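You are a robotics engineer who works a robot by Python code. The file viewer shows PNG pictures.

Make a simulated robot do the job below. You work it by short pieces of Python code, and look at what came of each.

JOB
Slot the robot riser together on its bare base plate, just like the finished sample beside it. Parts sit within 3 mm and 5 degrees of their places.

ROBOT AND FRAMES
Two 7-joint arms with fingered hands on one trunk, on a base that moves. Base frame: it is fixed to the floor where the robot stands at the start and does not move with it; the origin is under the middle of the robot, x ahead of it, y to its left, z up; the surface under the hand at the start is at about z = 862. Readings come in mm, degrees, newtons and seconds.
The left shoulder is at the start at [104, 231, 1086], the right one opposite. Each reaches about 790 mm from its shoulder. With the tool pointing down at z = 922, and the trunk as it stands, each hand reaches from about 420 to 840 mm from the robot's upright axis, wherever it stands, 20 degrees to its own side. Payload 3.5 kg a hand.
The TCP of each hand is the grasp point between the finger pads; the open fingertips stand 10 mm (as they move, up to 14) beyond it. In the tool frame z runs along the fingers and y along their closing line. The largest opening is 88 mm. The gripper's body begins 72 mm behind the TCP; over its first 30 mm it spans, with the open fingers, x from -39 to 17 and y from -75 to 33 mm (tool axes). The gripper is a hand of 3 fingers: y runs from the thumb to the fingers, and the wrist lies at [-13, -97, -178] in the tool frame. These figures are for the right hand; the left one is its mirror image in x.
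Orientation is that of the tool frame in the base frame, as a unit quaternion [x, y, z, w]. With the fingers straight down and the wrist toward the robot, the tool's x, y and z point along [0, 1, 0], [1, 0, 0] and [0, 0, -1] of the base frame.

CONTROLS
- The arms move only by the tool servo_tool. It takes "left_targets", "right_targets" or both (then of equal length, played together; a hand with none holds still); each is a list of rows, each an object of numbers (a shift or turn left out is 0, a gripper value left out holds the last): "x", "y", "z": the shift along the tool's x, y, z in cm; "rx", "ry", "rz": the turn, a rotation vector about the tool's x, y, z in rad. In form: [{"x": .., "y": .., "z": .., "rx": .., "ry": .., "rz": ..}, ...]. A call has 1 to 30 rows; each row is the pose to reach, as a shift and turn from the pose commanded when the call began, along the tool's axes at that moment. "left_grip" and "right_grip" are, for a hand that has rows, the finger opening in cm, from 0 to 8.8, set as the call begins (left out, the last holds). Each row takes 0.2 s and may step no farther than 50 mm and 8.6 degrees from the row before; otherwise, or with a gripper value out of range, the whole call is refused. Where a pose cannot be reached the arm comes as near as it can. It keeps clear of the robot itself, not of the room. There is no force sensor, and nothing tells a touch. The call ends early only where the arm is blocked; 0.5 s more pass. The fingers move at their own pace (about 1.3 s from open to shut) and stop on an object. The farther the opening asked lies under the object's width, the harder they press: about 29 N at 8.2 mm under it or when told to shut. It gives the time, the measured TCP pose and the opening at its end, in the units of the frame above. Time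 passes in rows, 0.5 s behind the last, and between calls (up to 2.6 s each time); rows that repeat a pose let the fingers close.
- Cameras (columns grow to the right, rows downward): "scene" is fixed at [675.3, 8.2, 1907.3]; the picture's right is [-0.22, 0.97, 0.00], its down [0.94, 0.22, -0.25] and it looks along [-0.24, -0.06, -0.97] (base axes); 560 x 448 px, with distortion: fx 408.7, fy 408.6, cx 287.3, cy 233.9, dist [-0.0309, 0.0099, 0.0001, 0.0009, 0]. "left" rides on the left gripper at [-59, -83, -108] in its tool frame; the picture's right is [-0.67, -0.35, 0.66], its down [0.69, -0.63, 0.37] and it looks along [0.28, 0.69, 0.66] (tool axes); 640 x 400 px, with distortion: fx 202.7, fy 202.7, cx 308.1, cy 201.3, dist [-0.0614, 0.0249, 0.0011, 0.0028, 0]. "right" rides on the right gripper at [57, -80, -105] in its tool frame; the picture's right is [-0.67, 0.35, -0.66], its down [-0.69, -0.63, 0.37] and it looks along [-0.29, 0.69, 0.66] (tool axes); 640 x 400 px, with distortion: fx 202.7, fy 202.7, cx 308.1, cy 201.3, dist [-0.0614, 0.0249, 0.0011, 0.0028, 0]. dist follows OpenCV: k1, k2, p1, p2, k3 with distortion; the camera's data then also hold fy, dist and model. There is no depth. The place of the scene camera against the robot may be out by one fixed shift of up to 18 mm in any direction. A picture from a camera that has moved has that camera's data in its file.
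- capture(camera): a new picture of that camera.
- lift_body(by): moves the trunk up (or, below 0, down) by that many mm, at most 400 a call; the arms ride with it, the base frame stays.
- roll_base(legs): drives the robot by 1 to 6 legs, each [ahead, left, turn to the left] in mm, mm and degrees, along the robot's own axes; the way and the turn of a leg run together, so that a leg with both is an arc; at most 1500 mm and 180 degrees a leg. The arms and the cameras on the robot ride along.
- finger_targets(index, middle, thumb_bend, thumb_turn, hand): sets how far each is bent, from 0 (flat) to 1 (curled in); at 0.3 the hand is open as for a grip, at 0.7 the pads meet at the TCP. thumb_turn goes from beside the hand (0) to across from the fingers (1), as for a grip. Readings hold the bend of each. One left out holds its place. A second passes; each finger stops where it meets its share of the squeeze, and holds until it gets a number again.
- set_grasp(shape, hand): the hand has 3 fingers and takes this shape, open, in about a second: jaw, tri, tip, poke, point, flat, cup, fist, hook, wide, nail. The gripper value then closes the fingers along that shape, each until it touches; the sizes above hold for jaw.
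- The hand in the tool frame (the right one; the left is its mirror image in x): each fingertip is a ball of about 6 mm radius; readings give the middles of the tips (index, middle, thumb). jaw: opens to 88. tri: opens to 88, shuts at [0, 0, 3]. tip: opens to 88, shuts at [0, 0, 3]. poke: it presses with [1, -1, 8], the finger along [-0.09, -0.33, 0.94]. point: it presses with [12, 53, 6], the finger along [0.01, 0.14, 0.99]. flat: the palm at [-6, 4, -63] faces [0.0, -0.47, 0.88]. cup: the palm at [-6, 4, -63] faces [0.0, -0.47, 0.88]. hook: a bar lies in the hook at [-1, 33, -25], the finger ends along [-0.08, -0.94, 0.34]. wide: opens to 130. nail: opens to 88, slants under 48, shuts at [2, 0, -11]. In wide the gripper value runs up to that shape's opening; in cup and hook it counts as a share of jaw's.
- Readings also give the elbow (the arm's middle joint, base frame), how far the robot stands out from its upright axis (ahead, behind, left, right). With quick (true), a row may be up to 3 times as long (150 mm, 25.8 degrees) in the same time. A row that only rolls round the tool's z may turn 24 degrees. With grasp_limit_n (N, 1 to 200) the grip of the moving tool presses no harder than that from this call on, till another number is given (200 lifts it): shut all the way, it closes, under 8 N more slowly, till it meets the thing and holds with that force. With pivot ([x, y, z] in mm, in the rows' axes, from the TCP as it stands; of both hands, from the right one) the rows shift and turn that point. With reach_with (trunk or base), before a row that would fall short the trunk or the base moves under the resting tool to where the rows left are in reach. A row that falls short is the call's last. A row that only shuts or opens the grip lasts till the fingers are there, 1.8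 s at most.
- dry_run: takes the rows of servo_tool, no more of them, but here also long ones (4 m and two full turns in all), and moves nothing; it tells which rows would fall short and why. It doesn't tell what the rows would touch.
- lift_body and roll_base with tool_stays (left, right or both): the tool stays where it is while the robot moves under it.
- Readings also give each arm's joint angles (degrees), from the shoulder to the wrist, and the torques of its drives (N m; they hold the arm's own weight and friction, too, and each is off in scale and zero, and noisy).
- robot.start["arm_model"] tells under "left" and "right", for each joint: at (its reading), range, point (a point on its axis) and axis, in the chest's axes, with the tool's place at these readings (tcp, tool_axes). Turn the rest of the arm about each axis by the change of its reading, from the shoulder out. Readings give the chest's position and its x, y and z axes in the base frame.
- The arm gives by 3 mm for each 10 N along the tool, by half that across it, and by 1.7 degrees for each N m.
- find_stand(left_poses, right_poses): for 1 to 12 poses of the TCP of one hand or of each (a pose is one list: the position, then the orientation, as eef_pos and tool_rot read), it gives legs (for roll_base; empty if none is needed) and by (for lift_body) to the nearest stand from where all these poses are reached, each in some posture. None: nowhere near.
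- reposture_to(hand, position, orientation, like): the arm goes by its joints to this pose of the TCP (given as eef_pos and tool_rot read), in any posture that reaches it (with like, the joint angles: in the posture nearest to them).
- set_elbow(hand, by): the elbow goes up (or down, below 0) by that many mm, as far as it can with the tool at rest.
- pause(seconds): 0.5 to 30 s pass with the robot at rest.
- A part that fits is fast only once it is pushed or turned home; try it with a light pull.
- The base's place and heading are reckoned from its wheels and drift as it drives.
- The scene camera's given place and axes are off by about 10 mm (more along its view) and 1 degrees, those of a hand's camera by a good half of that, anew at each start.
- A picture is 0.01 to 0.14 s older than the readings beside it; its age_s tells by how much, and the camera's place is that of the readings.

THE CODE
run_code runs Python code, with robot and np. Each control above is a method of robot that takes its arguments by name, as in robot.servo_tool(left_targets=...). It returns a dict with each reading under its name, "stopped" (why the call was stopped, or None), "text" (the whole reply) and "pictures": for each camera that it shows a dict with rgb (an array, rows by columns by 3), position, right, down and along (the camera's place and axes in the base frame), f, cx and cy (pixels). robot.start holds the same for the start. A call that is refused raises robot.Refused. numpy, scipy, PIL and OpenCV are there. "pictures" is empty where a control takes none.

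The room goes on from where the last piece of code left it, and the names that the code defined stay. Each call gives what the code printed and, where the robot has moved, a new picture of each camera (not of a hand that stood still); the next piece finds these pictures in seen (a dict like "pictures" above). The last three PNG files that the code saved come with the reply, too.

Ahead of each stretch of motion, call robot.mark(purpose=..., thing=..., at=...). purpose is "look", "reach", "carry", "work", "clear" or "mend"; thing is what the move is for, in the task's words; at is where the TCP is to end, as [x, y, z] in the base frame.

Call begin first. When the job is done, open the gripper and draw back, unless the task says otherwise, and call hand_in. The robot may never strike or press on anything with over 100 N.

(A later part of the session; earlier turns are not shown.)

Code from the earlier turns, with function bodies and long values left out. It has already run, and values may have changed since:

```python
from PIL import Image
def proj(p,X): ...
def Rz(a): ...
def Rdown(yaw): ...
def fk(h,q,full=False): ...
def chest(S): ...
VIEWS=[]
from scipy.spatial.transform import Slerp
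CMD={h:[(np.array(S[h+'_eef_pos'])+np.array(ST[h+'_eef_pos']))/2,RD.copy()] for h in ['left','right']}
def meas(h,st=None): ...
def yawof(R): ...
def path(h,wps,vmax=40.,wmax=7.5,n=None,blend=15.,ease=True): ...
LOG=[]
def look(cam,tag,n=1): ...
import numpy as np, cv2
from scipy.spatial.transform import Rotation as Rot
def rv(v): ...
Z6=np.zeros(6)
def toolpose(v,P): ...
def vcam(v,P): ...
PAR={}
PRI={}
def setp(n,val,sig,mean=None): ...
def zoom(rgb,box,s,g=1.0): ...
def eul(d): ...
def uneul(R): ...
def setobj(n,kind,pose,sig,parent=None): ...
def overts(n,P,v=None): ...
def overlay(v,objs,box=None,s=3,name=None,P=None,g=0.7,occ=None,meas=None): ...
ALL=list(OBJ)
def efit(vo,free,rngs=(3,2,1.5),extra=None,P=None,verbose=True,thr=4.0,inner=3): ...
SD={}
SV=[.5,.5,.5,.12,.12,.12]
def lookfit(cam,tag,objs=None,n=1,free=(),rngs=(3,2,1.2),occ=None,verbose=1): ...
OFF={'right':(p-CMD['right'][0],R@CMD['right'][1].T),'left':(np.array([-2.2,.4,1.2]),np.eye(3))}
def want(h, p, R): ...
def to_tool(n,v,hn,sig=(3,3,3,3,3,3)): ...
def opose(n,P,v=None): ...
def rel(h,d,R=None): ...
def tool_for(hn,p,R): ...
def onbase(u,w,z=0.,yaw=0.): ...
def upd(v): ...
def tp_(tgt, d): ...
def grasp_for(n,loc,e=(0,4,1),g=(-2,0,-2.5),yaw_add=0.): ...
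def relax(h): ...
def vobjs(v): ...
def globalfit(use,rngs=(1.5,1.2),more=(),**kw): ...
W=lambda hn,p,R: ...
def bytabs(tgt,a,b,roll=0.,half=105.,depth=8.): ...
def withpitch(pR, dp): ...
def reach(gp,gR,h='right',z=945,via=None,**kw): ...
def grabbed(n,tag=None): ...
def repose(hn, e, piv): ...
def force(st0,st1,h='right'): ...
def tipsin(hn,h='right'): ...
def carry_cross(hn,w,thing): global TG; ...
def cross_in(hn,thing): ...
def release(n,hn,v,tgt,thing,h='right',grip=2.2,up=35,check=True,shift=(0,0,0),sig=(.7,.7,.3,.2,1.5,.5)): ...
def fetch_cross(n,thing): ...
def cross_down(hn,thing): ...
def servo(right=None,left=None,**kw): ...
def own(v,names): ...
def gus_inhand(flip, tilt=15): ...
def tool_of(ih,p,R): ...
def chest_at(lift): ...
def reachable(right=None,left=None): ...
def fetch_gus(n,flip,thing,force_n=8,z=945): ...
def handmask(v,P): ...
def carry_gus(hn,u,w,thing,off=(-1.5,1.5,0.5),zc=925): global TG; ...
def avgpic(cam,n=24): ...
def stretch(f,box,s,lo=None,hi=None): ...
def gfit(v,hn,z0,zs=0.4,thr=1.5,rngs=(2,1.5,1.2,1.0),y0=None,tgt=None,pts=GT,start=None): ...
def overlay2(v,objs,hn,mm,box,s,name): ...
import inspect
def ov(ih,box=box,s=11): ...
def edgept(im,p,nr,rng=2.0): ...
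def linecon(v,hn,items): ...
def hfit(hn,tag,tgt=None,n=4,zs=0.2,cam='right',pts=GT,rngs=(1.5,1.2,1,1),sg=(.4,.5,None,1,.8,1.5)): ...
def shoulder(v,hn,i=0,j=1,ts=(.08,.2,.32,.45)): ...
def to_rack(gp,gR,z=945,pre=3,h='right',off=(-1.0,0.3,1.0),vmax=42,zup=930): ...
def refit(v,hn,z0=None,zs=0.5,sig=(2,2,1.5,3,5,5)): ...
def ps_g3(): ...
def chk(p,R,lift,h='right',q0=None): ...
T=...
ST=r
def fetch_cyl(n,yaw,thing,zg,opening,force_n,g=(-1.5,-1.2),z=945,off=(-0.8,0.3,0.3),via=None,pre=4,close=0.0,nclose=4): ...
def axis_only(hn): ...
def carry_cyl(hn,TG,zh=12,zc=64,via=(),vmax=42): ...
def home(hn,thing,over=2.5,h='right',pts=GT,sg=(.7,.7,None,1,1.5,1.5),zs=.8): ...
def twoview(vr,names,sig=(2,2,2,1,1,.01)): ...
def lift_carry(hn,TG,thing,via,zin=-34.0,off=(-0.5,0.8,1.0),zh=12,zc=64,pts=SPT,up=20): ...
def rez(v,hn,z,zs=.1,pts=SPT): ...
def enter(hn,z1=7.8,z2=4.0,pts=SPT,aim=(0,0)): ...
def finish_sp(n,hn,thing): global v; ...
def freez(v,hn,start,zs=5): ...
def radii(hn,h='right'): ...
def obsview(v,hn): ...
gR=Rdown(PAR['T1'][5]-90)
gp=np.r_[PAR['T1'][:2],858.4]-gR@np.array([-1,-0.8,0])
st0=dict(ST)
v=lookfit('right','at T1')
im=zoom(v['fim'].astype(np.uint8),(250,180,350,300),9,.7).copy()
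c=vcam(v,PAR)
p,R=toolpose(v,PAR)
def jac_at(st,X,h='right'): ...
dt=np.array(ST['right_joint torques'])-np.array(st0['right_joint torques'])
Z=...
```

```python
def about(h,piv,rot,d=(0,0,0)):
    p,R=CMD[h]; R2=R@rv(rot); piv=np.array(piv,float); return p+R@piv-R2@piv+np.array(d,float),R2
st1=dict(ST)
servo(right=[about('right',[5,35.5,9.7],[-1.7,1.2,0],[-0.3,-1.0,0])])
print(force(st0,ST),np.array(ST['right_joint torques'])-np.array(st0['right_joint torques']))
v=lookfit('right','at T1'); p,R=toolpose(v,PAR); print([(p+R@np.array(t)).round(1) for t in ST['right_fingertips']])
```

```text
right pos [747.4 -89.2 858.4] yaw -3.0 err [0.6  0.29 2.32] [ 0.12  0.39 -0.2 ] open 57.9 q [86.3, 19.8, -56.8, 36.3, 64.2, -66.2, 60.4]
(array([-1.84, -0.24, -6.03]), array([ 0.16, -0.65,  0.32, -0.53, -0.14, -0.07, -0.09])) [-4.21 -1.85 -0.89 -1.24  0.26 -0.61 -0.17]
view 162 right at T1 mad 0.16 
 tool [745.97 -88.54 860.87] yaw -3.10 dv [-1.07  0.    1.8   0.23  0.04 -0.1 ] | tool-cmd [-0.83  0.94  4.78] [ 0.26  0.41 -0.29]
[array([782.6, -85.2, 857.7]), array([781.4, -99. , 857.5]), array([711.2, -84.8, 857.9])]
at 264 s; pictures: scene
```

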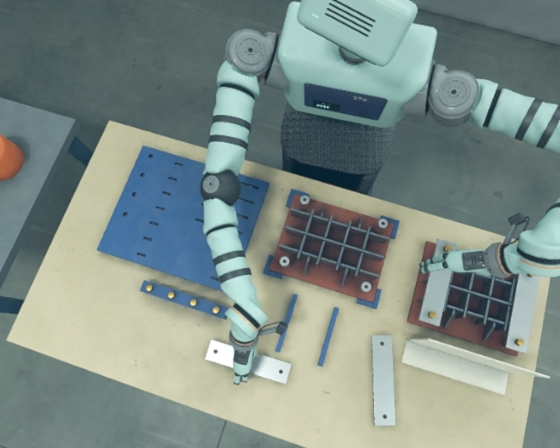

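```python
v['fim']=avgpic('right',8)[1]
for vv in VIEWS[-3:]:
    n='v%d'%vv['id']; setp(n,Z6,np.array(SV)*2); M=efit([(vv,ALL)],[n],rngs=(4,3,2,1.2,1),verbose=2); p,R=toolpose(vv,PAR); print(p,meas('right',vv['st'])[0],PAR[n],SD[n],[(p+R@np.array(t)).round(1)[2] for t in vv['st']['right_fingertips']])
overlay(v,['T1','bar1'],(120,100,400,360),4,'a.png',occ=ALL)
Image.fromarray(np.hstack([zoom(vv['fim'].astype(np.uint8),(255,185,345,300),7,.7) for vv in VIEWS[-2:]])).save('b.png')
```

```text
view 160 right pregrasp T1 mad 0.15 T1:605/627(0.12) bar1:178/179(0.22) bar2:6/7(0.10)
[747.32 -87.96 876.23] [747.9 -87.7 876.3] [-0.8  -0.07  0.45  0.2   0.05 -0.15] [0.04 0.03 0.05 0.03 0.09 0.01] [np.float64(872.0), np.float64(873.3), np.float64(874.0)]
view 161 right at T1 mad 0.15 T1:628/663(0.13) bar1:194/195(0.22)
[746.9  -86.82 860.48] [747.5 -86.5 860.2] [-0.34 -0.15  0.68  0.17  0.04 -0.18] [0.04 0.02 0.05 0.03 0.09 0.02] [np.float64(856.8), np.float64(857.9), np.float64(858.7)]
view 162 right at T1 mad 0.15 T1:634/661(0.14) bar1:281/298(0.27)
[745.95 -88.56 860.89] [747.4 -89.2 858.4] [-1.09 -0.01  1.82  0.24  0.1  -0.1 ] [0.04 0.02 0.05 0.03 0.09 0.02] [np.float64(857.7), np.float64(857.5), np.float64(857.9)]
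at 264 s; pictures: a.png, b.png
```

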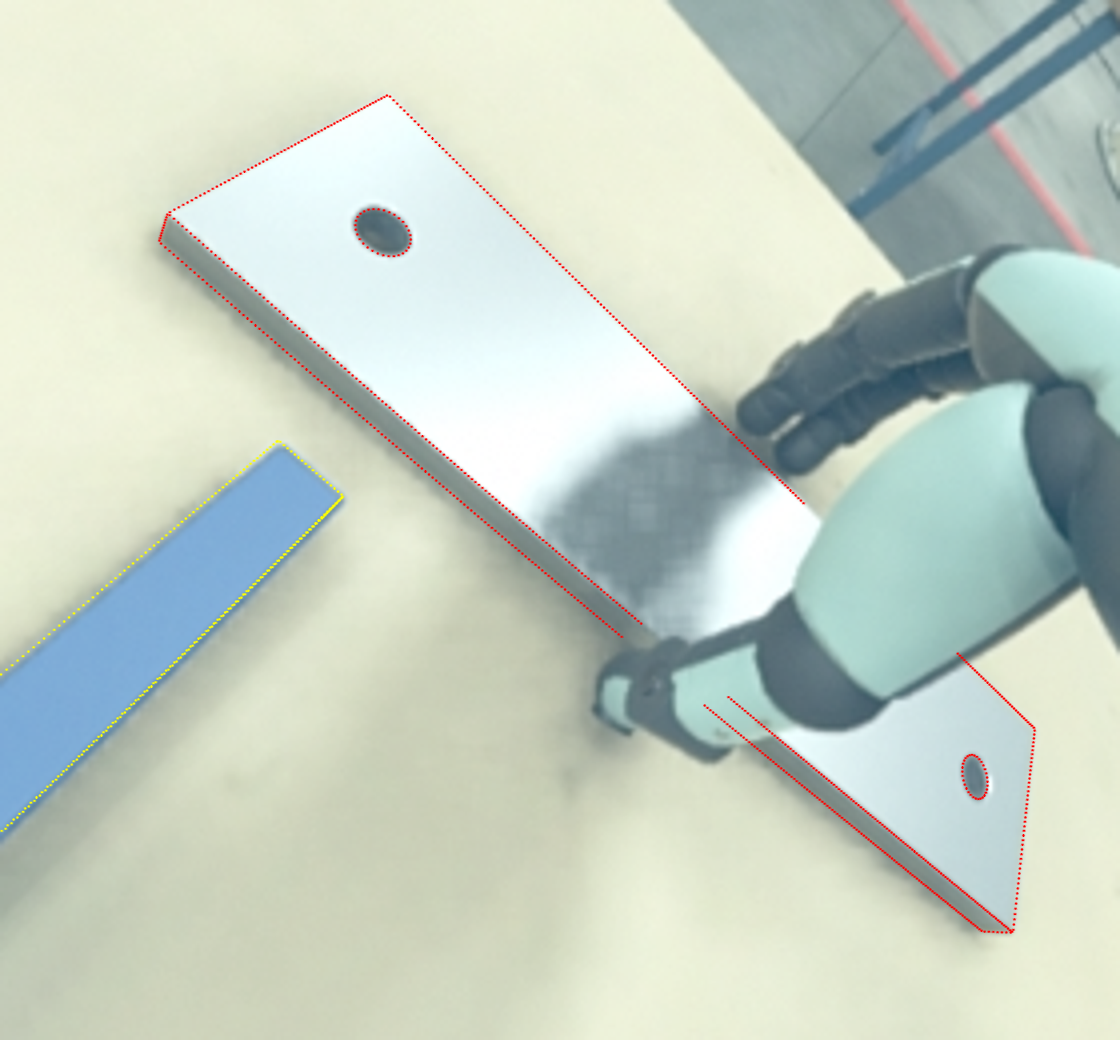

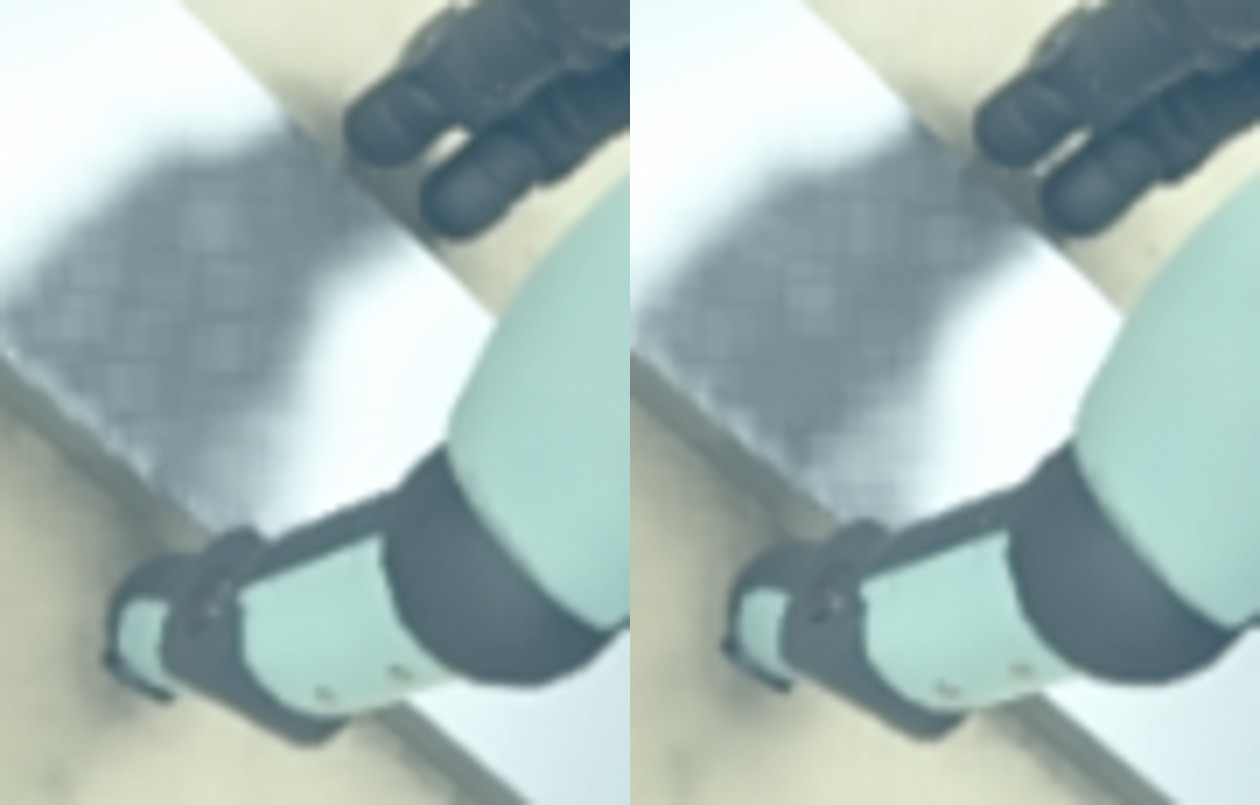

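```python
servo(right=[about('right',[0,-36,10],[1.7,0,0],[0,0,1.3])])
print(force(st0,ST)[0])
v=lookfit('right','at T1'); p,R=toolpose(v,PAR); print([(p+R@np.array(t)).round(1) for t in ST['right_fingertips']])
servo(right=[CMD['right']]*4,right_grip=3.0,grasp_limit_n=20); print(force(st0,ST)[0],ST['right_fingertips'],ST['right_bend'])
v=look('right','grasped T1'); v['fim']=avgpic('right',6)[1]; setp('v%d'%v['id'],Z6,SV); v['objs']=list(ALL); oldT1=PAR['T1'].copy()
setp('T1',PAR['T1'],[4,4,.3,1,.3,2]); efit([(v,ALL)],['v%d'%v['id'],'T1'],rngs=(5,4,3,2,1.2,1),verbose=2); upd(v); p,R=toolpose(v,PAR); print(PAR['T1']-oldT1,p,[(p+R@np.array(t)).round(1) for t in ST['right_fingertips']])
overlay(v,['T1','bar1'],(120,100,400,360),4,'a.png',occ=ALL)
```

```text
right pos [746.9 -87.8 859.1] yaw -2.9 err [-0.22  1.68  2.78] [ 0.31 -0.09 -0.14] open 61.0 q [87.1, 18.5, -56.1, 33.1, 65.7, -66.1, 58.1]
[ 0.12 -0.05 -6.72]
view 163 right at T1 mad 0.14 
 tool [746.24 -87.75 860.3 ] yaw -3.15 dv [-0.89 -0.61  0.87  0.18  0.01 -0.2 ] | tool-cmd [-0.88  1.73  3.98] [ 0.52 -0.12 -0.38]
[array([782.8, -84.4, 856.4]), array([780.1, -99. , 857.4]), array([708.8, -86.1, 857.2])]
right pos [747.  -88.  859.3] yaw -2.9 err [-0.12  1.48  2.98] [ 0.22 -0.17 -0.14] open 41.9 q [87.2, 18.5, -56.1, 33.0, 65.7, -66.1, 57.9]
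[-2.13  0.21 -5.99] [[5.2, 26.1, 2.6], [-10.0, 26.7, 3.4], [-1.4, -30.2, 2.8]] [0.51, 0.51, 0.51, 1.0]
view 164 right grasped T1 mad 0.16 T1:636/665(0.13) bar1:293/293(0.44)
[ 0.16  0.99 -0.31 -0.05  0.28  0.35] [747.13 -87.15 860.33] [array([773.5, -83.1, 858. ]), array([773.4, -98.3, 856.8]), array([716.9, -87.1, 857.4])]
at 266 s; pictures: scene, right, a.png
```

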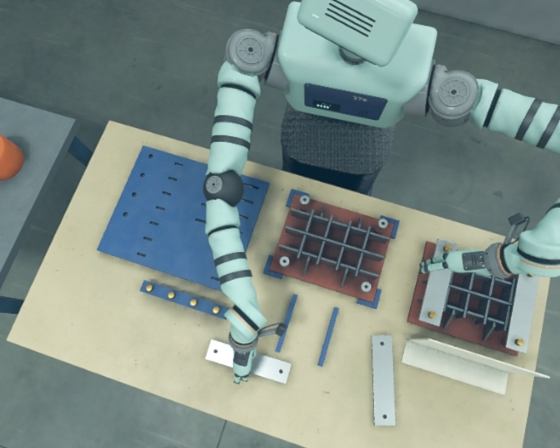

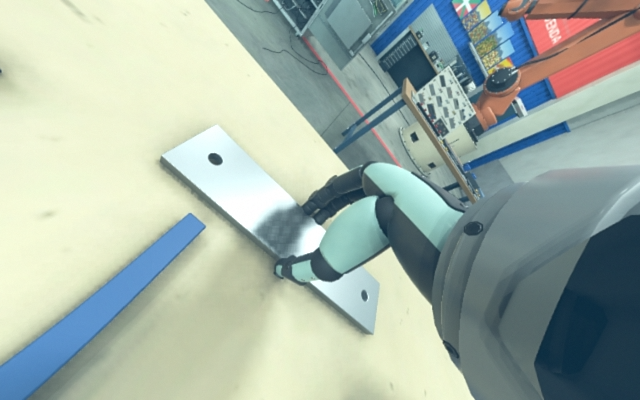

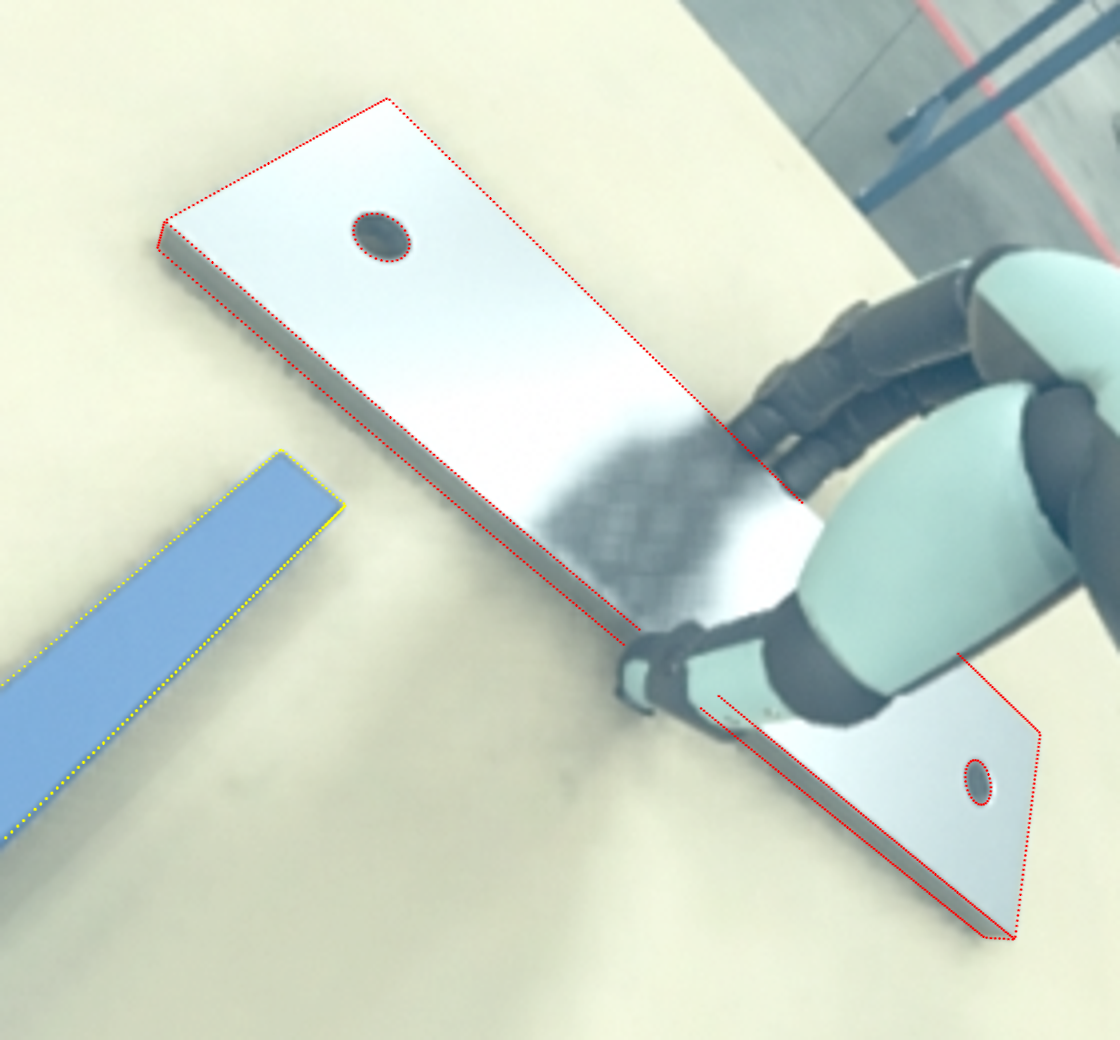

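```python
hn='hT1'; to_tool('T1',v,hn); ALL.remove('T1'); print(PAR[hn],PRI[hn]); IH0=PAR[hn].copy()
TG=onbase(0,-105,50,180); print(tool_for(hn,*TG)[0],yawof(tool_for(hn,*TG)[1]))
robot.mark(purpose='carry',thing='first top plate onto the right spacers',at=tool_for(hn,*TG)[0].tolist())
servo(right=[rel('right',[0,0,z]) for z in (3,7,13,20)]); print(ST['right_fingertips'],ST['right_bend'])
HP=[(85,0,0),(-85,0,0)]
v=hfit(hn,'T1 lifted',n=4,zs=2,rngs=(5,3,2,1.2,1),sg=(2,2,None,3,3,3),pts=HP); print(PAR[hn]-IH0)
overlay(v,[hn],(120,100,400,360),4,'a.png',occ=v['objs'])
```

```text
[ -1.47  -1.34 -10.21   0.17   1.7   89.77] (array([ -1.47,  -1.34, -10.21,   0.17,   1.7 ,  89.77]), array([3., 3., 3., 3., 3., 3.]))
[403.07 -47.38 920.27] 85.67728442801537
right pos [745.3 -89.9 877.4] yaw -2.9 err [-1.82 -0.42  1.08] [ 0.23 -0.01 -0.14] open 40.9 q [87.3, 21.0, -55.1, 38.5, 66.4, -70.6, 61.0]
[[3.8, 25.7, 2.9], [-10.0, 26.7, 3.4], [-1.4, -30.2, 2.8]] [0.52, 0.51, 0.52, 1.0]
 view 165 fit 659/664 mad 0.14 in hand [ -1.64  -1.42 -11.21   0.37   0.25  89.53] off [-2.1  -0.05  2.51]
 vs target [-341.58   14.73  -42.35    0.39   -0.85  -89.11] pts [[-425.26, -70.25, -41.1], [-257.89, 99.71, -43.61]]
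 tips in part [[5.4, -27.2, 8.5], [-8.4, -28.4, 8.0], [-0.3, 28.6, 8.2]]
[-0.17 -0.08 -1.    0.21 -1.45 -0.24]
at 268 s; pictures: scene, right, a.png
```

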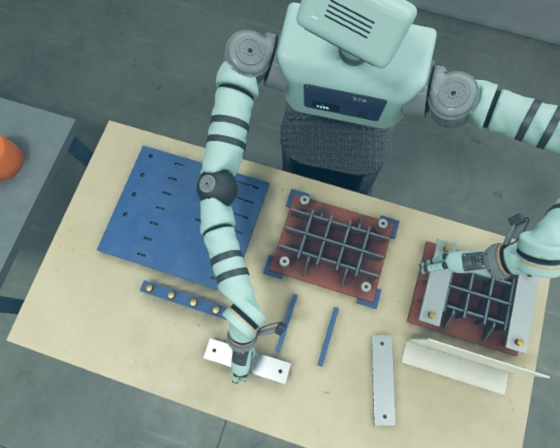

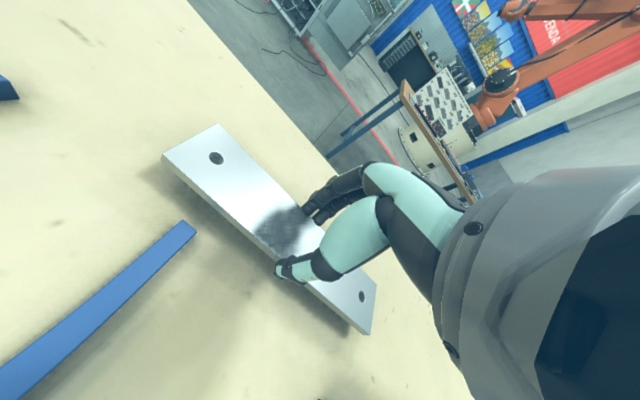

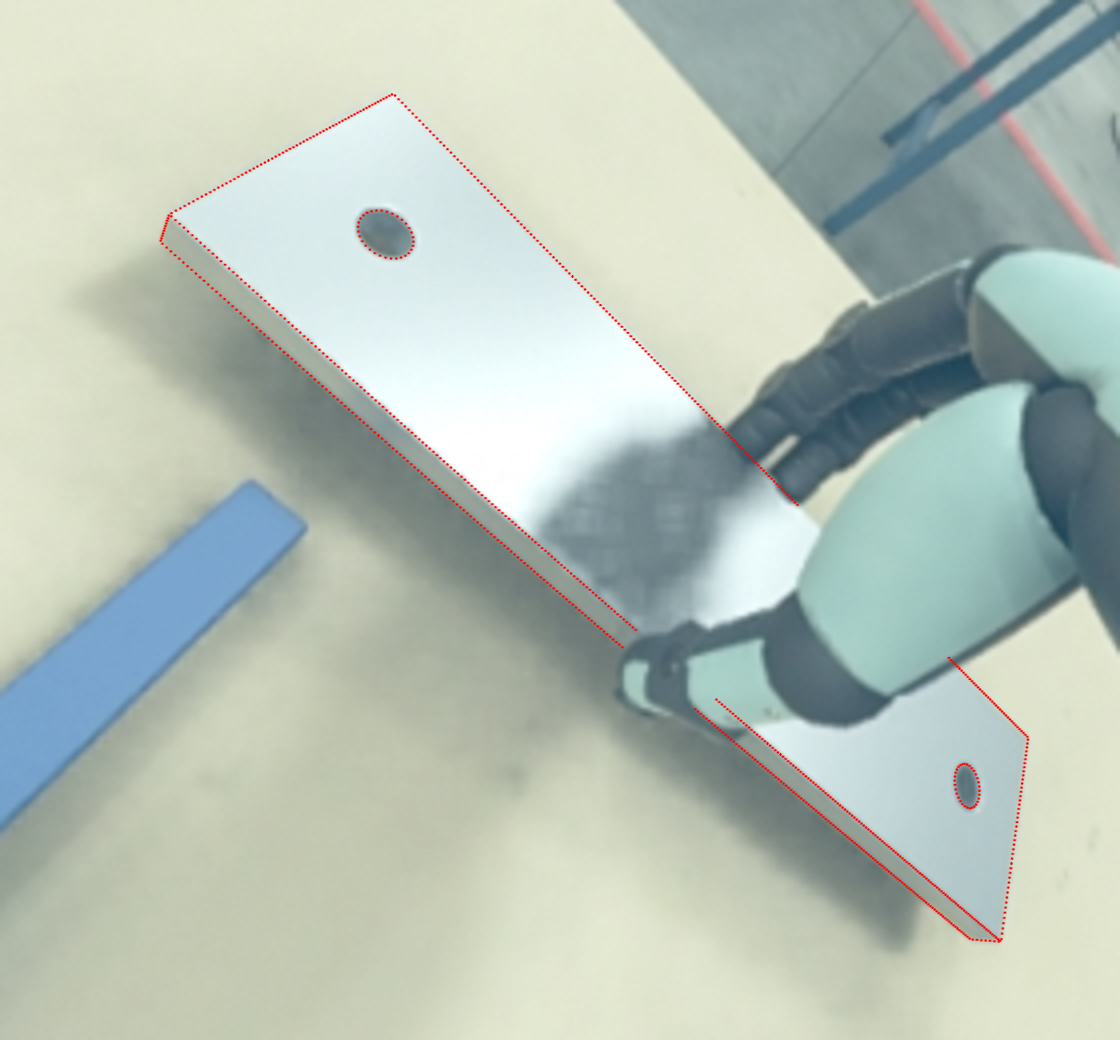

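```python
IH1=PAR[hn].copy(); c0=ST['clock']; ST=robot.pause(seconds=1.0); print(c0,ST['clock'],ST['right_fingertips'],ST['right_opening'])
v=hfit(hn,'T1 lifted 2',n=4,zs=2,rngs=(5,3,2,1.2,1),sg=(2,2,None,3,3,3),pts=HP); print(PAR[hn]-IH1)
print(force(st0,ST))
```

```text
268.1 269.1 [[3.8, 25.7, 2.9], [-10.0, 26.7, 3.4], [-1.4, -30.2, 2.8]] 40.9
 view 166 fit 658/665 mad 0.14 in hand [ -1.65  -1.4  -11.18   0.33   0.18  89.55] off [-2.24  0.    2.3 ]
 vs target [-341.41   14.67  -42.52    0.36   -0.94  -89.09] pts [[-425.07, -70.3, -41.13], [-257.76, 99.65, -43.92]]
 tips in part [[5.4, -27.3, 8.5], [-8.4, -28.4, 7.9], [-0.3, 28.6, 8.2]]
[-0.01  0.02  0.03 -0.05 -0.07  0.02]
(array([-0.57,  0.62,  6.47]), array([-0.09, -0.26,  0.62, -0.2 , -0.06, -0.04, -0.01]))
at 269 s; pictures: scene
```

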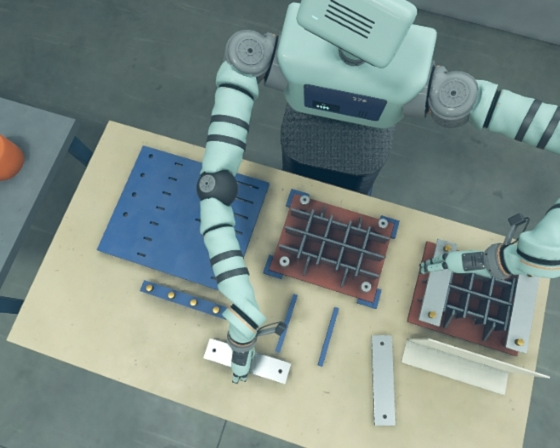

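```python
OFF['right']=(np.array([-1.2,2.0,0.5]),np.eye(3)); c=CMD['right']; up=W(hn,*tp_(TG,[0,0,20,0,0,0]))
Rm=Slerp([0,1],Rot.from_matrix([c[1],up[1]]))([.06,.25,.95]).as_matrix()
ps=path('right',[(c[0]+[-18,0,38],Rm[0]),(np.array([660,-80,938.]),Rm[1]),(up[0]+[25,-2,0],Rm[2]),W(hn,*tp_(TG,[0,0,12,0,0,0])),W(hn,*tp_(TG,[0,0,5.5,0,0,0]))],vmax=24,wmax=6.5,blend=16)
print(len(ps),np.round([np.linalg.norm(ps[i+1][0]-ps[i][0]) for i in range(len(ps)-1)]),np.round([p[0][2] for p in ps]))
if reachable(ps+[W(hn,*tp_(TG,[0,0,-3,0,0,0]))]):
    servo(right=ps); print(ST['right_fingertips'],ST['right_bend'])
    v=hfit(hn,'T1 hover',n=6,zs=2,rngs=(5,3,2,1.2,1),sg=(2,2,None,3,3,3),pts=HP); print(PAR[hn]-IH1)
    overlay(v,[hn,'S1p','S2p'],(100,60,420,380),3,'a.png',occ=v['objs'])
```

```text
17 [23. 22. 24. 24. 24. 24. 24. 24. 24. 24. 24. 24. 24. 24. 23. 10.] [887. 908. 920. 928. 935. 938. 938. 939. 939. 939. 940. 940. 940. 940. 940. 934. 926.]
right pos [403.1 -48.4 926.4] yaw 85.6 err [-0.84  0.81  0.19] [ 0.12 -0.07 -0.27] open 30.3 q [66.6, 52.9, -46.7, 122.8, 109.0, -80.6, 14.9]
[[5.0, 20.1, 2.8], [-8.9, 21.3, 2.8], [0.5, -22.5, 1.9]] [0.57, 0.56, 0.56, 1.0]
 view 167 fit 244/682 mad 0.33 in hand [ -2.22  -1.53 -12.37   7.93  -0.38  90.86] off [-1.06  0.92  0.15]
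 vs target [-0.34  1.6   3.95  7.43 -0.54  0.95] pts [[-0.36, 2.91, 4.75], [-0.33, 0.29, 3.15]]
 tips in part [[6.3, -20.9, 12.5], [-7.6, -21.9, 12.8], [2.4, 21.5, 7.6]]
[-0.58 -0.11 -1.16  7.55 -0.64  1.33]
at 274 s; pictures: scene, right, a.png
```

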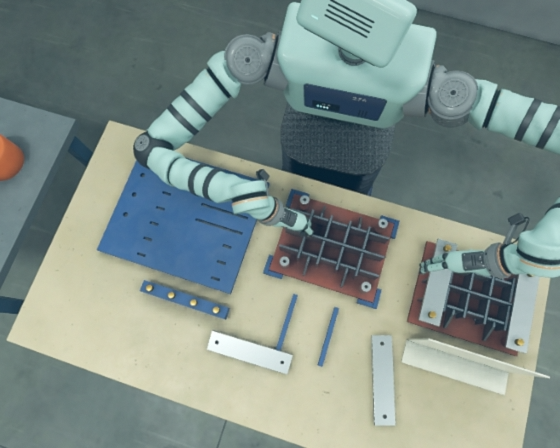

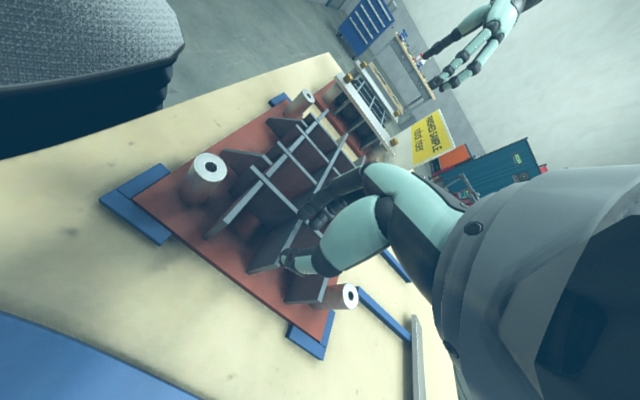

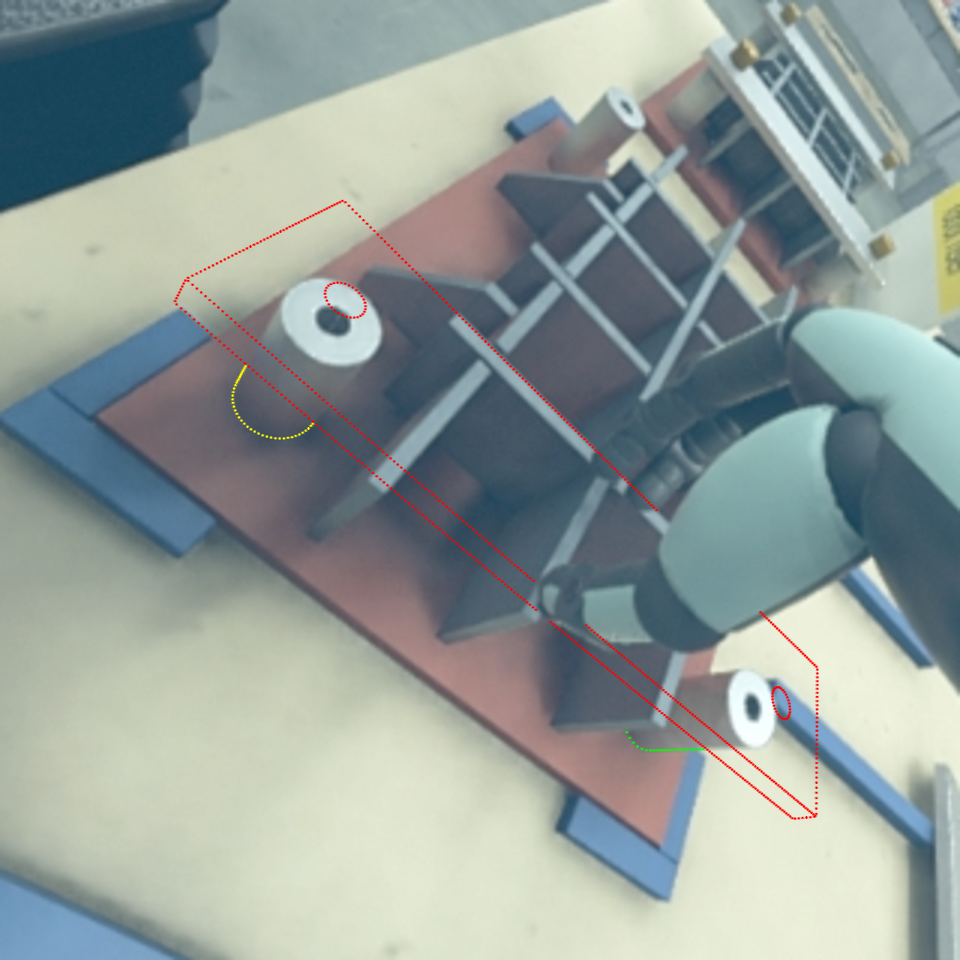

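```python
del v['held']; v['objs']=list(ALL); ALL.append('T1')
print(PAR['bar1'],PAR['bar2'],PAR['d_bar'],PRI['bar1'][1],PAR['hold'])
vs=look('scene','T1 dropped'); vs['fim']=avgpic('scene',8)[1]; setp('v%d'%vs['id'],Z6,[.01]*6); vs['objs']=list(ALL)
vl=look('left','observer'); vl['fim']=avgpic('left',8)[1]; setp('v%d'%vl['id'],Z6,SV); vl['objs']=list(ALL)
setobj('T1','top',np.array([725,-86,855.5,0,-3.2,89.]),[10,10,3,3,3,5])
st=[o for o in ALL if o not in('T1','bar1')]
efit([(vl,st,ALL),(v,st,ALL)],['v%d'%vl['id'],'v%d'%v['id']],verbose=1)
Image.fromarray(np.hstack([overlay(vs,['T1','bar1','bar2'],(190,280,350,390),5,occ=ALL),overlay(v,['T1','bar1'],(340,270,450,380),5,occ=ALL)])).save('a.png')
```

```text
[632.47 -16.78 861.44  -0.     0.    -4.46] [641.17  92.93 861.43  -0.     0.    -4.45] [149.26  11.62  10.92] [10.   10.    1.    0.01  0.01  2.  ] [ 636.13 -282.85  879.8     0.     -0.     -4.57]
view 169 left observer mad 0.17 
view 167 right T1 hover mad 0.16
at 274 s; pictures: a.png
```

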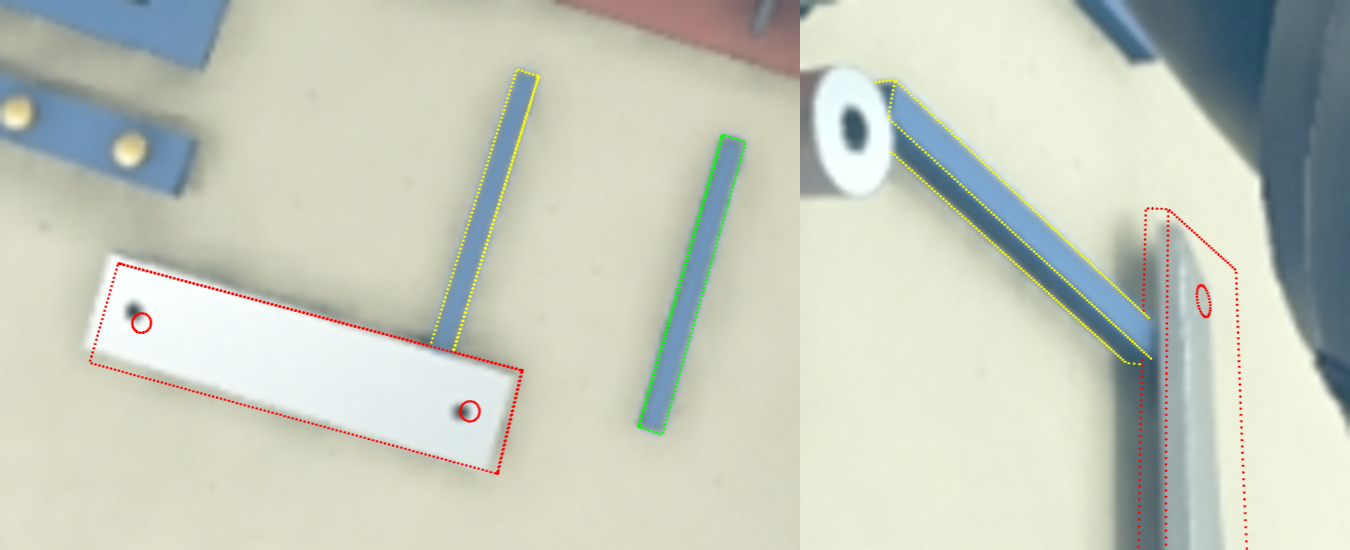

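```python
setobj('T1','top',np.array([720,-91,856.3,14,0,88.3]),[10,10,3,6,1,5])
for s in (14,-14):
    PAR['T1'][3]=s; V=overts('T1',PAR,v); print(s,V[V[:,0].argmin()],V[V[:,0].argmax()])
PAR['T1'][3]=14
ims=[]
for rn in ((4,3,2,1.5,1.2,1),):
    M=efit([(v,['T1'],ALL),(vs,['T1'],ALL),(vl,['T1'],ALL)],['T1'],rngs=rn,thr=2,verbose=2); print(PAR['T1'],SD['T1'])
V=overts('T1',PAR,v); print(V[:,2].min())
q=proj(vcam(vl,PAR),PAR['T1'][:3])[0].round().astype(int)
Image.fromarray(np.hstack([overlay(vs,['T1','bar1','bar2'],(190,280,350,390),5,occ=ALL),overlay(v,['T1','bar1'],(350,290,460,400),5,occ=ALL),overlay(vl,['T1','bar1'],(q[0]-40,q[1]-55,q[0]+40,q[1]+55),5,occ=ALL)])).save('a.png')
```

```text
14 [ 692.69 -195.24  862.34] [749.24  13.18 857.98]
-14 [ 690.76 -195.18  857.98] [747.31  13.24 862.34]
view 167 right T1 hover mad 0.35 T1:143/167(0.35)
view 168 scene T1 dropped mad 0.15 T1:227/281(0.15)
view 169 left observer mad 0.18 T1:103/155(0.18)
[721.11 -90.48 857.27  15.55  -0.14  86.95] [0.12 0.14 0.13 0.17 0.12 0.13]
850.3399707862492
at 274 s; pictures: a.png
```

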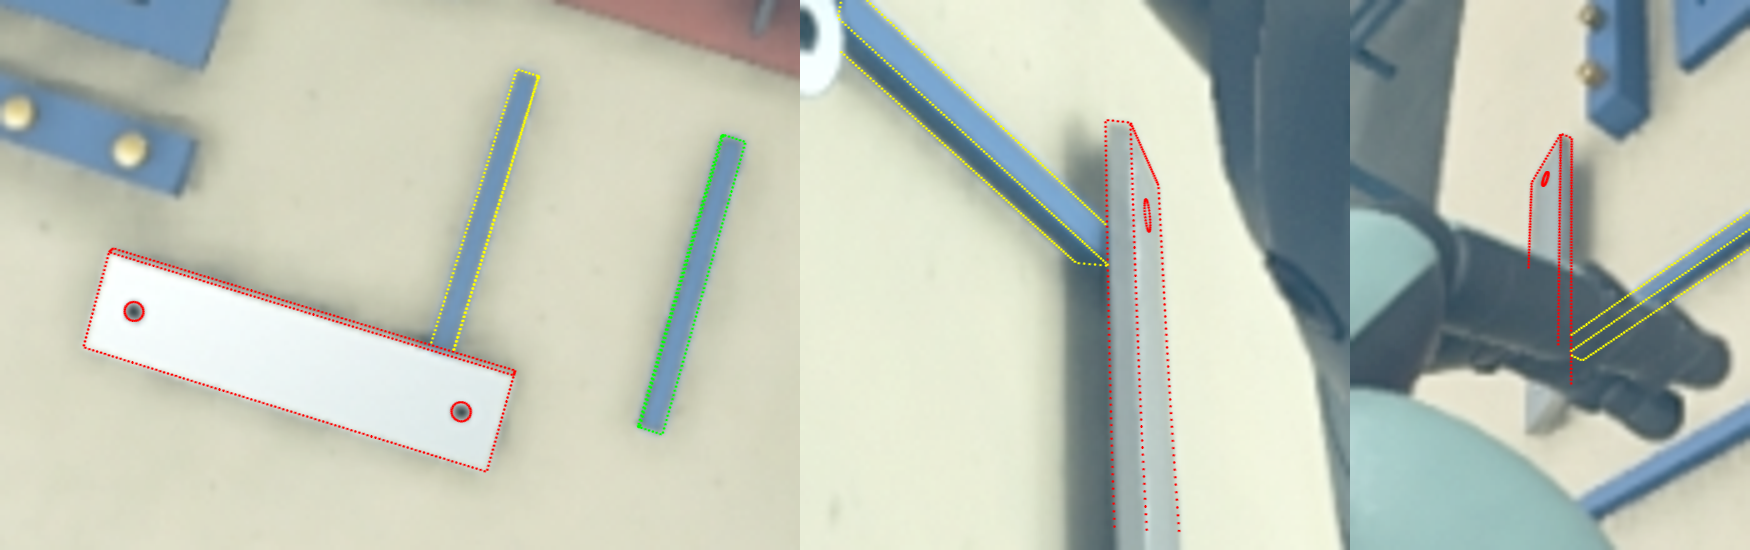

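```python
setp('T1',PAR['T1'],[2,2,1,2,1,1])
def bar_pts(n):
    p,R=opose(n,PAR); xs=np.linspace(-74.8,74.8,151); return np.array([p+R@[x,y,0] for x in xs for y in(-5.9,0,5.9)])*[1,1,0]+[0,0,861.7]
BP=np.vstack([bar_pts('bar1'),bar_pts('bar2')])
CR=np.array([[x,y,0] for x in(-105,105) for y in(-25,25)],float)
def clear(p,R):
    t=(p+CR@R.T)[:,2].min()-850.1; L=(BP-p)@R; m=(np.abs(L[:,0])<105)&(np.abs(L[:,1])<25)
    return round(t,2),round(-L[m,2].max(),2) if m.any() else None
print(clear(*opose('T1',PAR)))
from scipy.optimize import minimize
def settle(xy,yaw,x0=(858,0,-4.4)):
    def cl(x):
        p=np.r_[xy,x[0]]; R=eul([x[1],x[2],yaw]); L=(BP-p)@R; m=(np.abs(L[:,0])<105)&(np.abs(L[:,1])<25); return min((p+CR@R.T)[:,2].min()-850.1,-L[m,2].max() if m.any() else 99)
    def f(a):
        z=858.
        for i in range(3): z-=cl([z,a[0],a[1]])
        return z
    r=minimize(f,x0[1:],method='Nelder-Mead',options=dict(xatol=.01,fatol=.001,initial_simplex=np.array(x0[1:])+np.array([[0,0],[1,0],[0,1]]))); return np.r_[xy,r.fun],eul([r.x[0],r.x[1],yaw])
RAMP=settle(np.array([694.,-70.]),89); print(RAMP[0],uneul(RAMP[1]),(RAMP[0]+CR@RAMP[1].T).round(1))
ph,Rh=opose('hold',PAR); print([ (ph+Rh@[x,y,0]).round(1) for x in(-15,15) for y in(-115,115)])
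# pinch as it lies: hand tilted 6 deg, fingers on the table
pT,RT=opose('T1',PAR); yw=PAR['T1'][5]-90; gR=Rdown(yw)@rv([6.3,0,0]); Y=Rz(yw)@[1,0,0]
mid=pT+RT@[0,0,4]; gp=np.r_[mid[:2],0]-Rz(yw)@[-0.5,-1.3,0]; gp[2]=856.7-(gR@[-2,29,3.2])[2]
print(gp,[(gp+gR@t).round(1) for t in ([5,29,3.3],[-9,29,3],[0,-29,2.3])],(pT+RT@[0,25,0]).round(1),(pT+RT@[0,-25,8]).round(1))
OFF['right']=(np.array([-1.0,0.7,0.8]),np.eye(3)); c=CMD['right']
ps=path('right',[(c[0]+[25,-2,14],c[1]@rv([0,0,3])),want('right',np.r_[560,-70,942],Rdown(42)),want('right',gp+[-8,0,55],gR),want('right',gp+[0,0,14],gR)],vmax=42,blend=14)
print(len(ps),[round(yawof(p[1])) for p in ps],reachable(ps+[want('right',gp+[0,0,-2],gR)]))
```

```text
(np.float64(0.23), np.float64(0.61))
[694.   -70.   858.39] [-0.27 -4.46 89.  ] [[ 717.2 -175.1  850.3]
 [ 667.2 -174.2  850.1]
 [ 720.8   34.2  866.7]
 [ 670.8   35.1  866.4]]
[array([ 612. , -396.3,  879.8]), array([ 630.3, -167. ,  879.8]), array([ 641.9, -398.7,  879.8]), array([ 660.2, -169.4,  879.8])]
[722.75 -89.28 863.06] [array([751.4, -85.8, 856.6]), array([750.7, -99.8, 856.9]), array([693.7, -87.7, 864. ])] [697.1 -89.2 864. ] [747.3 -91.9 858.3]
15 [84, 77, 70, 63, 56, 49, 42, 35, 28, 21, 14, 7, 0, -3, -3] True
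at 274 s; pictures: scene
```

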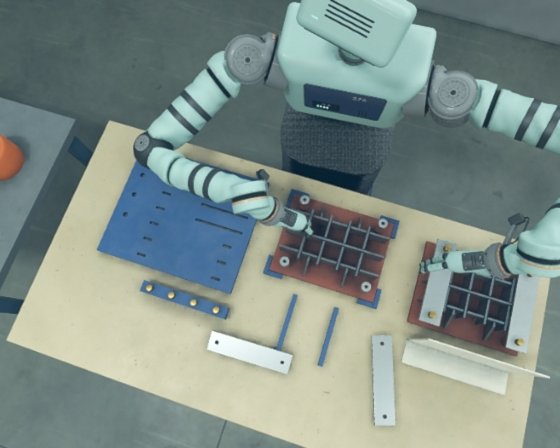

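```python
RAMP=settle(np.array([696.,-62.]),90); print(RAMP[0],uneul(RAMP[1]))
robot.mark(purpose='mend',thing='dropped top plate',at=gp.tolist())
servo(right=ps,right_grip=6.2)
def lookplate(n,tag,sig=(3,3,1,2,.5,2),rngs=(4,3,2,1.2,1),svk=1):
    v=look('right',tag); v['fim']=avgpic('right',6)[1]; setp('v%d'%v['id'],Z6,np.array(SV)*svk); v['objs']=list(ALL); old=PAR[n].copy()
    setp(n,PAR[n],sig); efit([(v,ALL)],['v%d'%v['id'],n],rngs=rngs,verbose=2); upd(v); p,R=toolpose(v,PAR); pT,RT=opose(n,PAR)
    print(' plate',PAR[n],'moved',PAR[n]-old,'clear',clear(pT,RT)); print(' tool',p,'off',OFF['right'][0],'dv',PAR['v%d'%v['id']])
    print(' tips world z',[round((p+R@np.array(t))[2],1) for t in ST['right_fingertips']],'in plate',[(RT.T@(p+R@np.array(t)-pT)).round(1).tolist() for t in ST['right_fingertips']]); return v
v=lookplate('T1','pregrasp T1 again')
overlay(v,['T1','bar1'],(120,100,400,360),4,'a.png',occ=ALL)
```

```text
[696.   -62.   858.87] [-0.37 -4.71 90.  ]
right pos [724.5 -90.1 877.1] yaw -3.2 err [ 0.75 -0.12  0.84] [-0.09 -0.05 -0.11] open 59.7 q [89.0, 21.2, -57.4, 38.0, 75.1, -77.9, 61.5]
view 170 right pregrasp T1 again mad 0.25 hold:81/81(0.07) P1:9/9(0.21) bar1:304/305(0.34) bar2:68/68(0.39) T1:611/638(0.23)
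 plate [722.15 -90.52 855.69  15.4    0.27  86.79] moved [ 1.03 -0.04 -1.58 -0.15  0.41 -0.16] clear (np.float64(-1.53), np.float64(-1.15))
 tool [724.73 -89.54 877.2 ] off [0.98 0.44 0.93] dv [-0.44 -0.03  0.29  0.12  0.07  0.07]
 tips world z [np.float64(870.5), np.float64(870.4), np.float64(878.4)] in plate [[6.1, -33.9, 24.7], [-7.8, -33.7, 24.5], [1.8, 39.7, 12.7]]
at 278 s; pictures: scene, right, a.png
```

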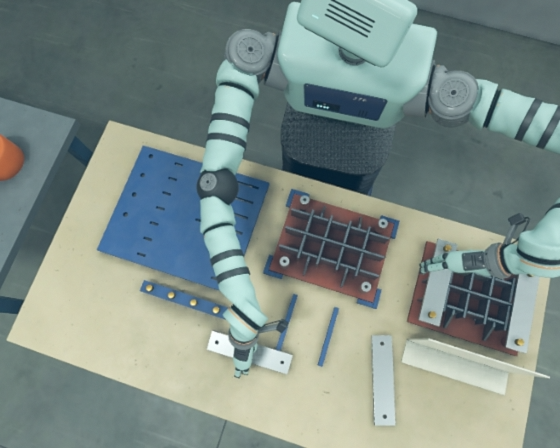

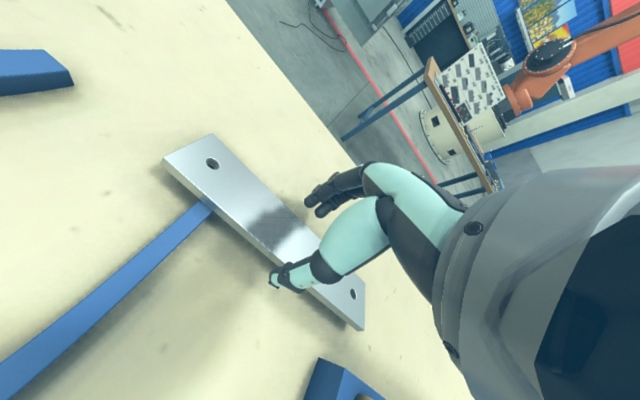

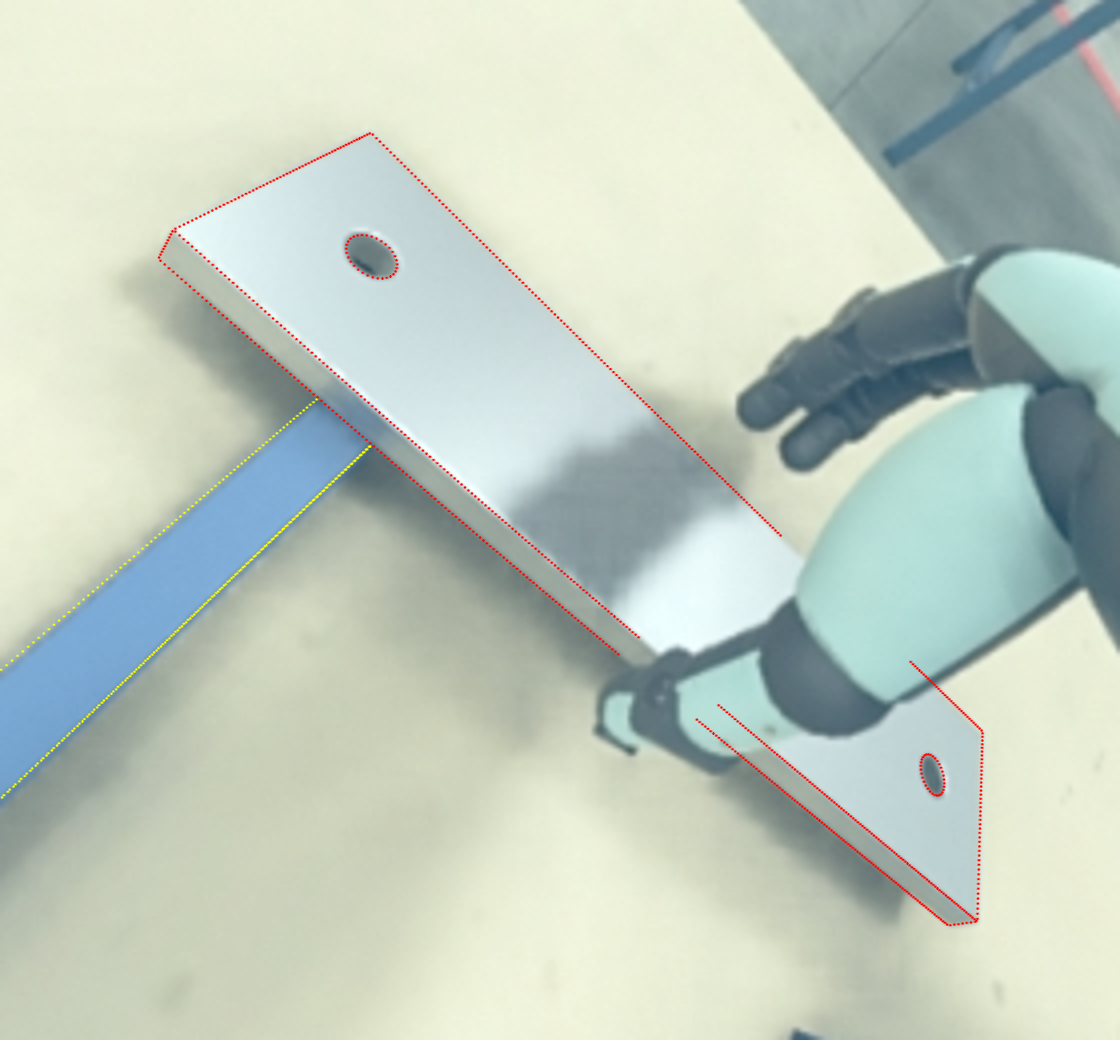

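```python
PAR['T1'][2:5]=[856.9,15.4,0]; setp('T1',PAR['T1'],[3,3,.1,1,.05,2]); efit([(v,ALL)],['v%d'%v['id'],'T1'],rngs=(3,2,1.2),verbose=1); upd(v); print(PAR['T1'],clear(*opose('T1',PAR)),OFF['right'][0])
pT,RT=opose('T1',PAR); yw=PAR['T1'][5]-90; gR=Rdown(yw)@rv([6.0,0,0])
mid=pT+RT@[0,0,4]; gp=np.r_[mid[:2],0]-Rz(yw)@[-0.5,-1.0,0]; gp[2]=855.9-(gR@[-2,33,3.2])[2]; st0=dict(ST)
servo(right=[want('right',gp+[0,0,5],gR),want('right',gp,gR)]); print(force(st0,ST)[0])
v=lookplate('T1','at T1 again',sig=(.5,.5,.1,.3,.05,.3))
```

```text
view 170 right pregrasp T1 again mad 0.24 
[721.83 -90.63 856.65  15.34  -0.04  87.07] (np.float64(-0.14), np.float64(-0.03)) [0.92 0.5  1.29]
right pos [721.4 -90.5 862.8] yaw -3.2 err [-1.12 -0.29  1.56] [ 0.14 -0.17 -0.38] open 60.0 q [87.4, 21.4, -57.7, 38.9, 73.9, -76.3, 61.8]
[-0.83  1.39 -3.8 ]
view 171 right at T1 again mad 0.25 hold:80/80(0.08) P1:3/3(0.40) bar1:279/332(0.46) bar2:62/63(0.34) T1:650/670(0.23)
 plate [721.81 -90.47 856.54  15.52  -0.05  87.06] moved [-0.02  0.15 -0.11  0.18 -0.01 -0.01] clear (np.float64(-0.34), np.float64(-0.07))
 tool [721.85 -90.16 863.47] off [-0.67  0.05  2.23] dv [-0.27  0.58  0.35 -0.04 -0.04  0.06]
 tips world z [np.float64(856.9), np.float64(856.8), np.float64(864.6)] in plate [[5.2, -35.3, 10.2], [-8.7, -35.1, 10.0], [1.2, 38.2, -2.3]]
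at 279 s; pictures: scene, right
```

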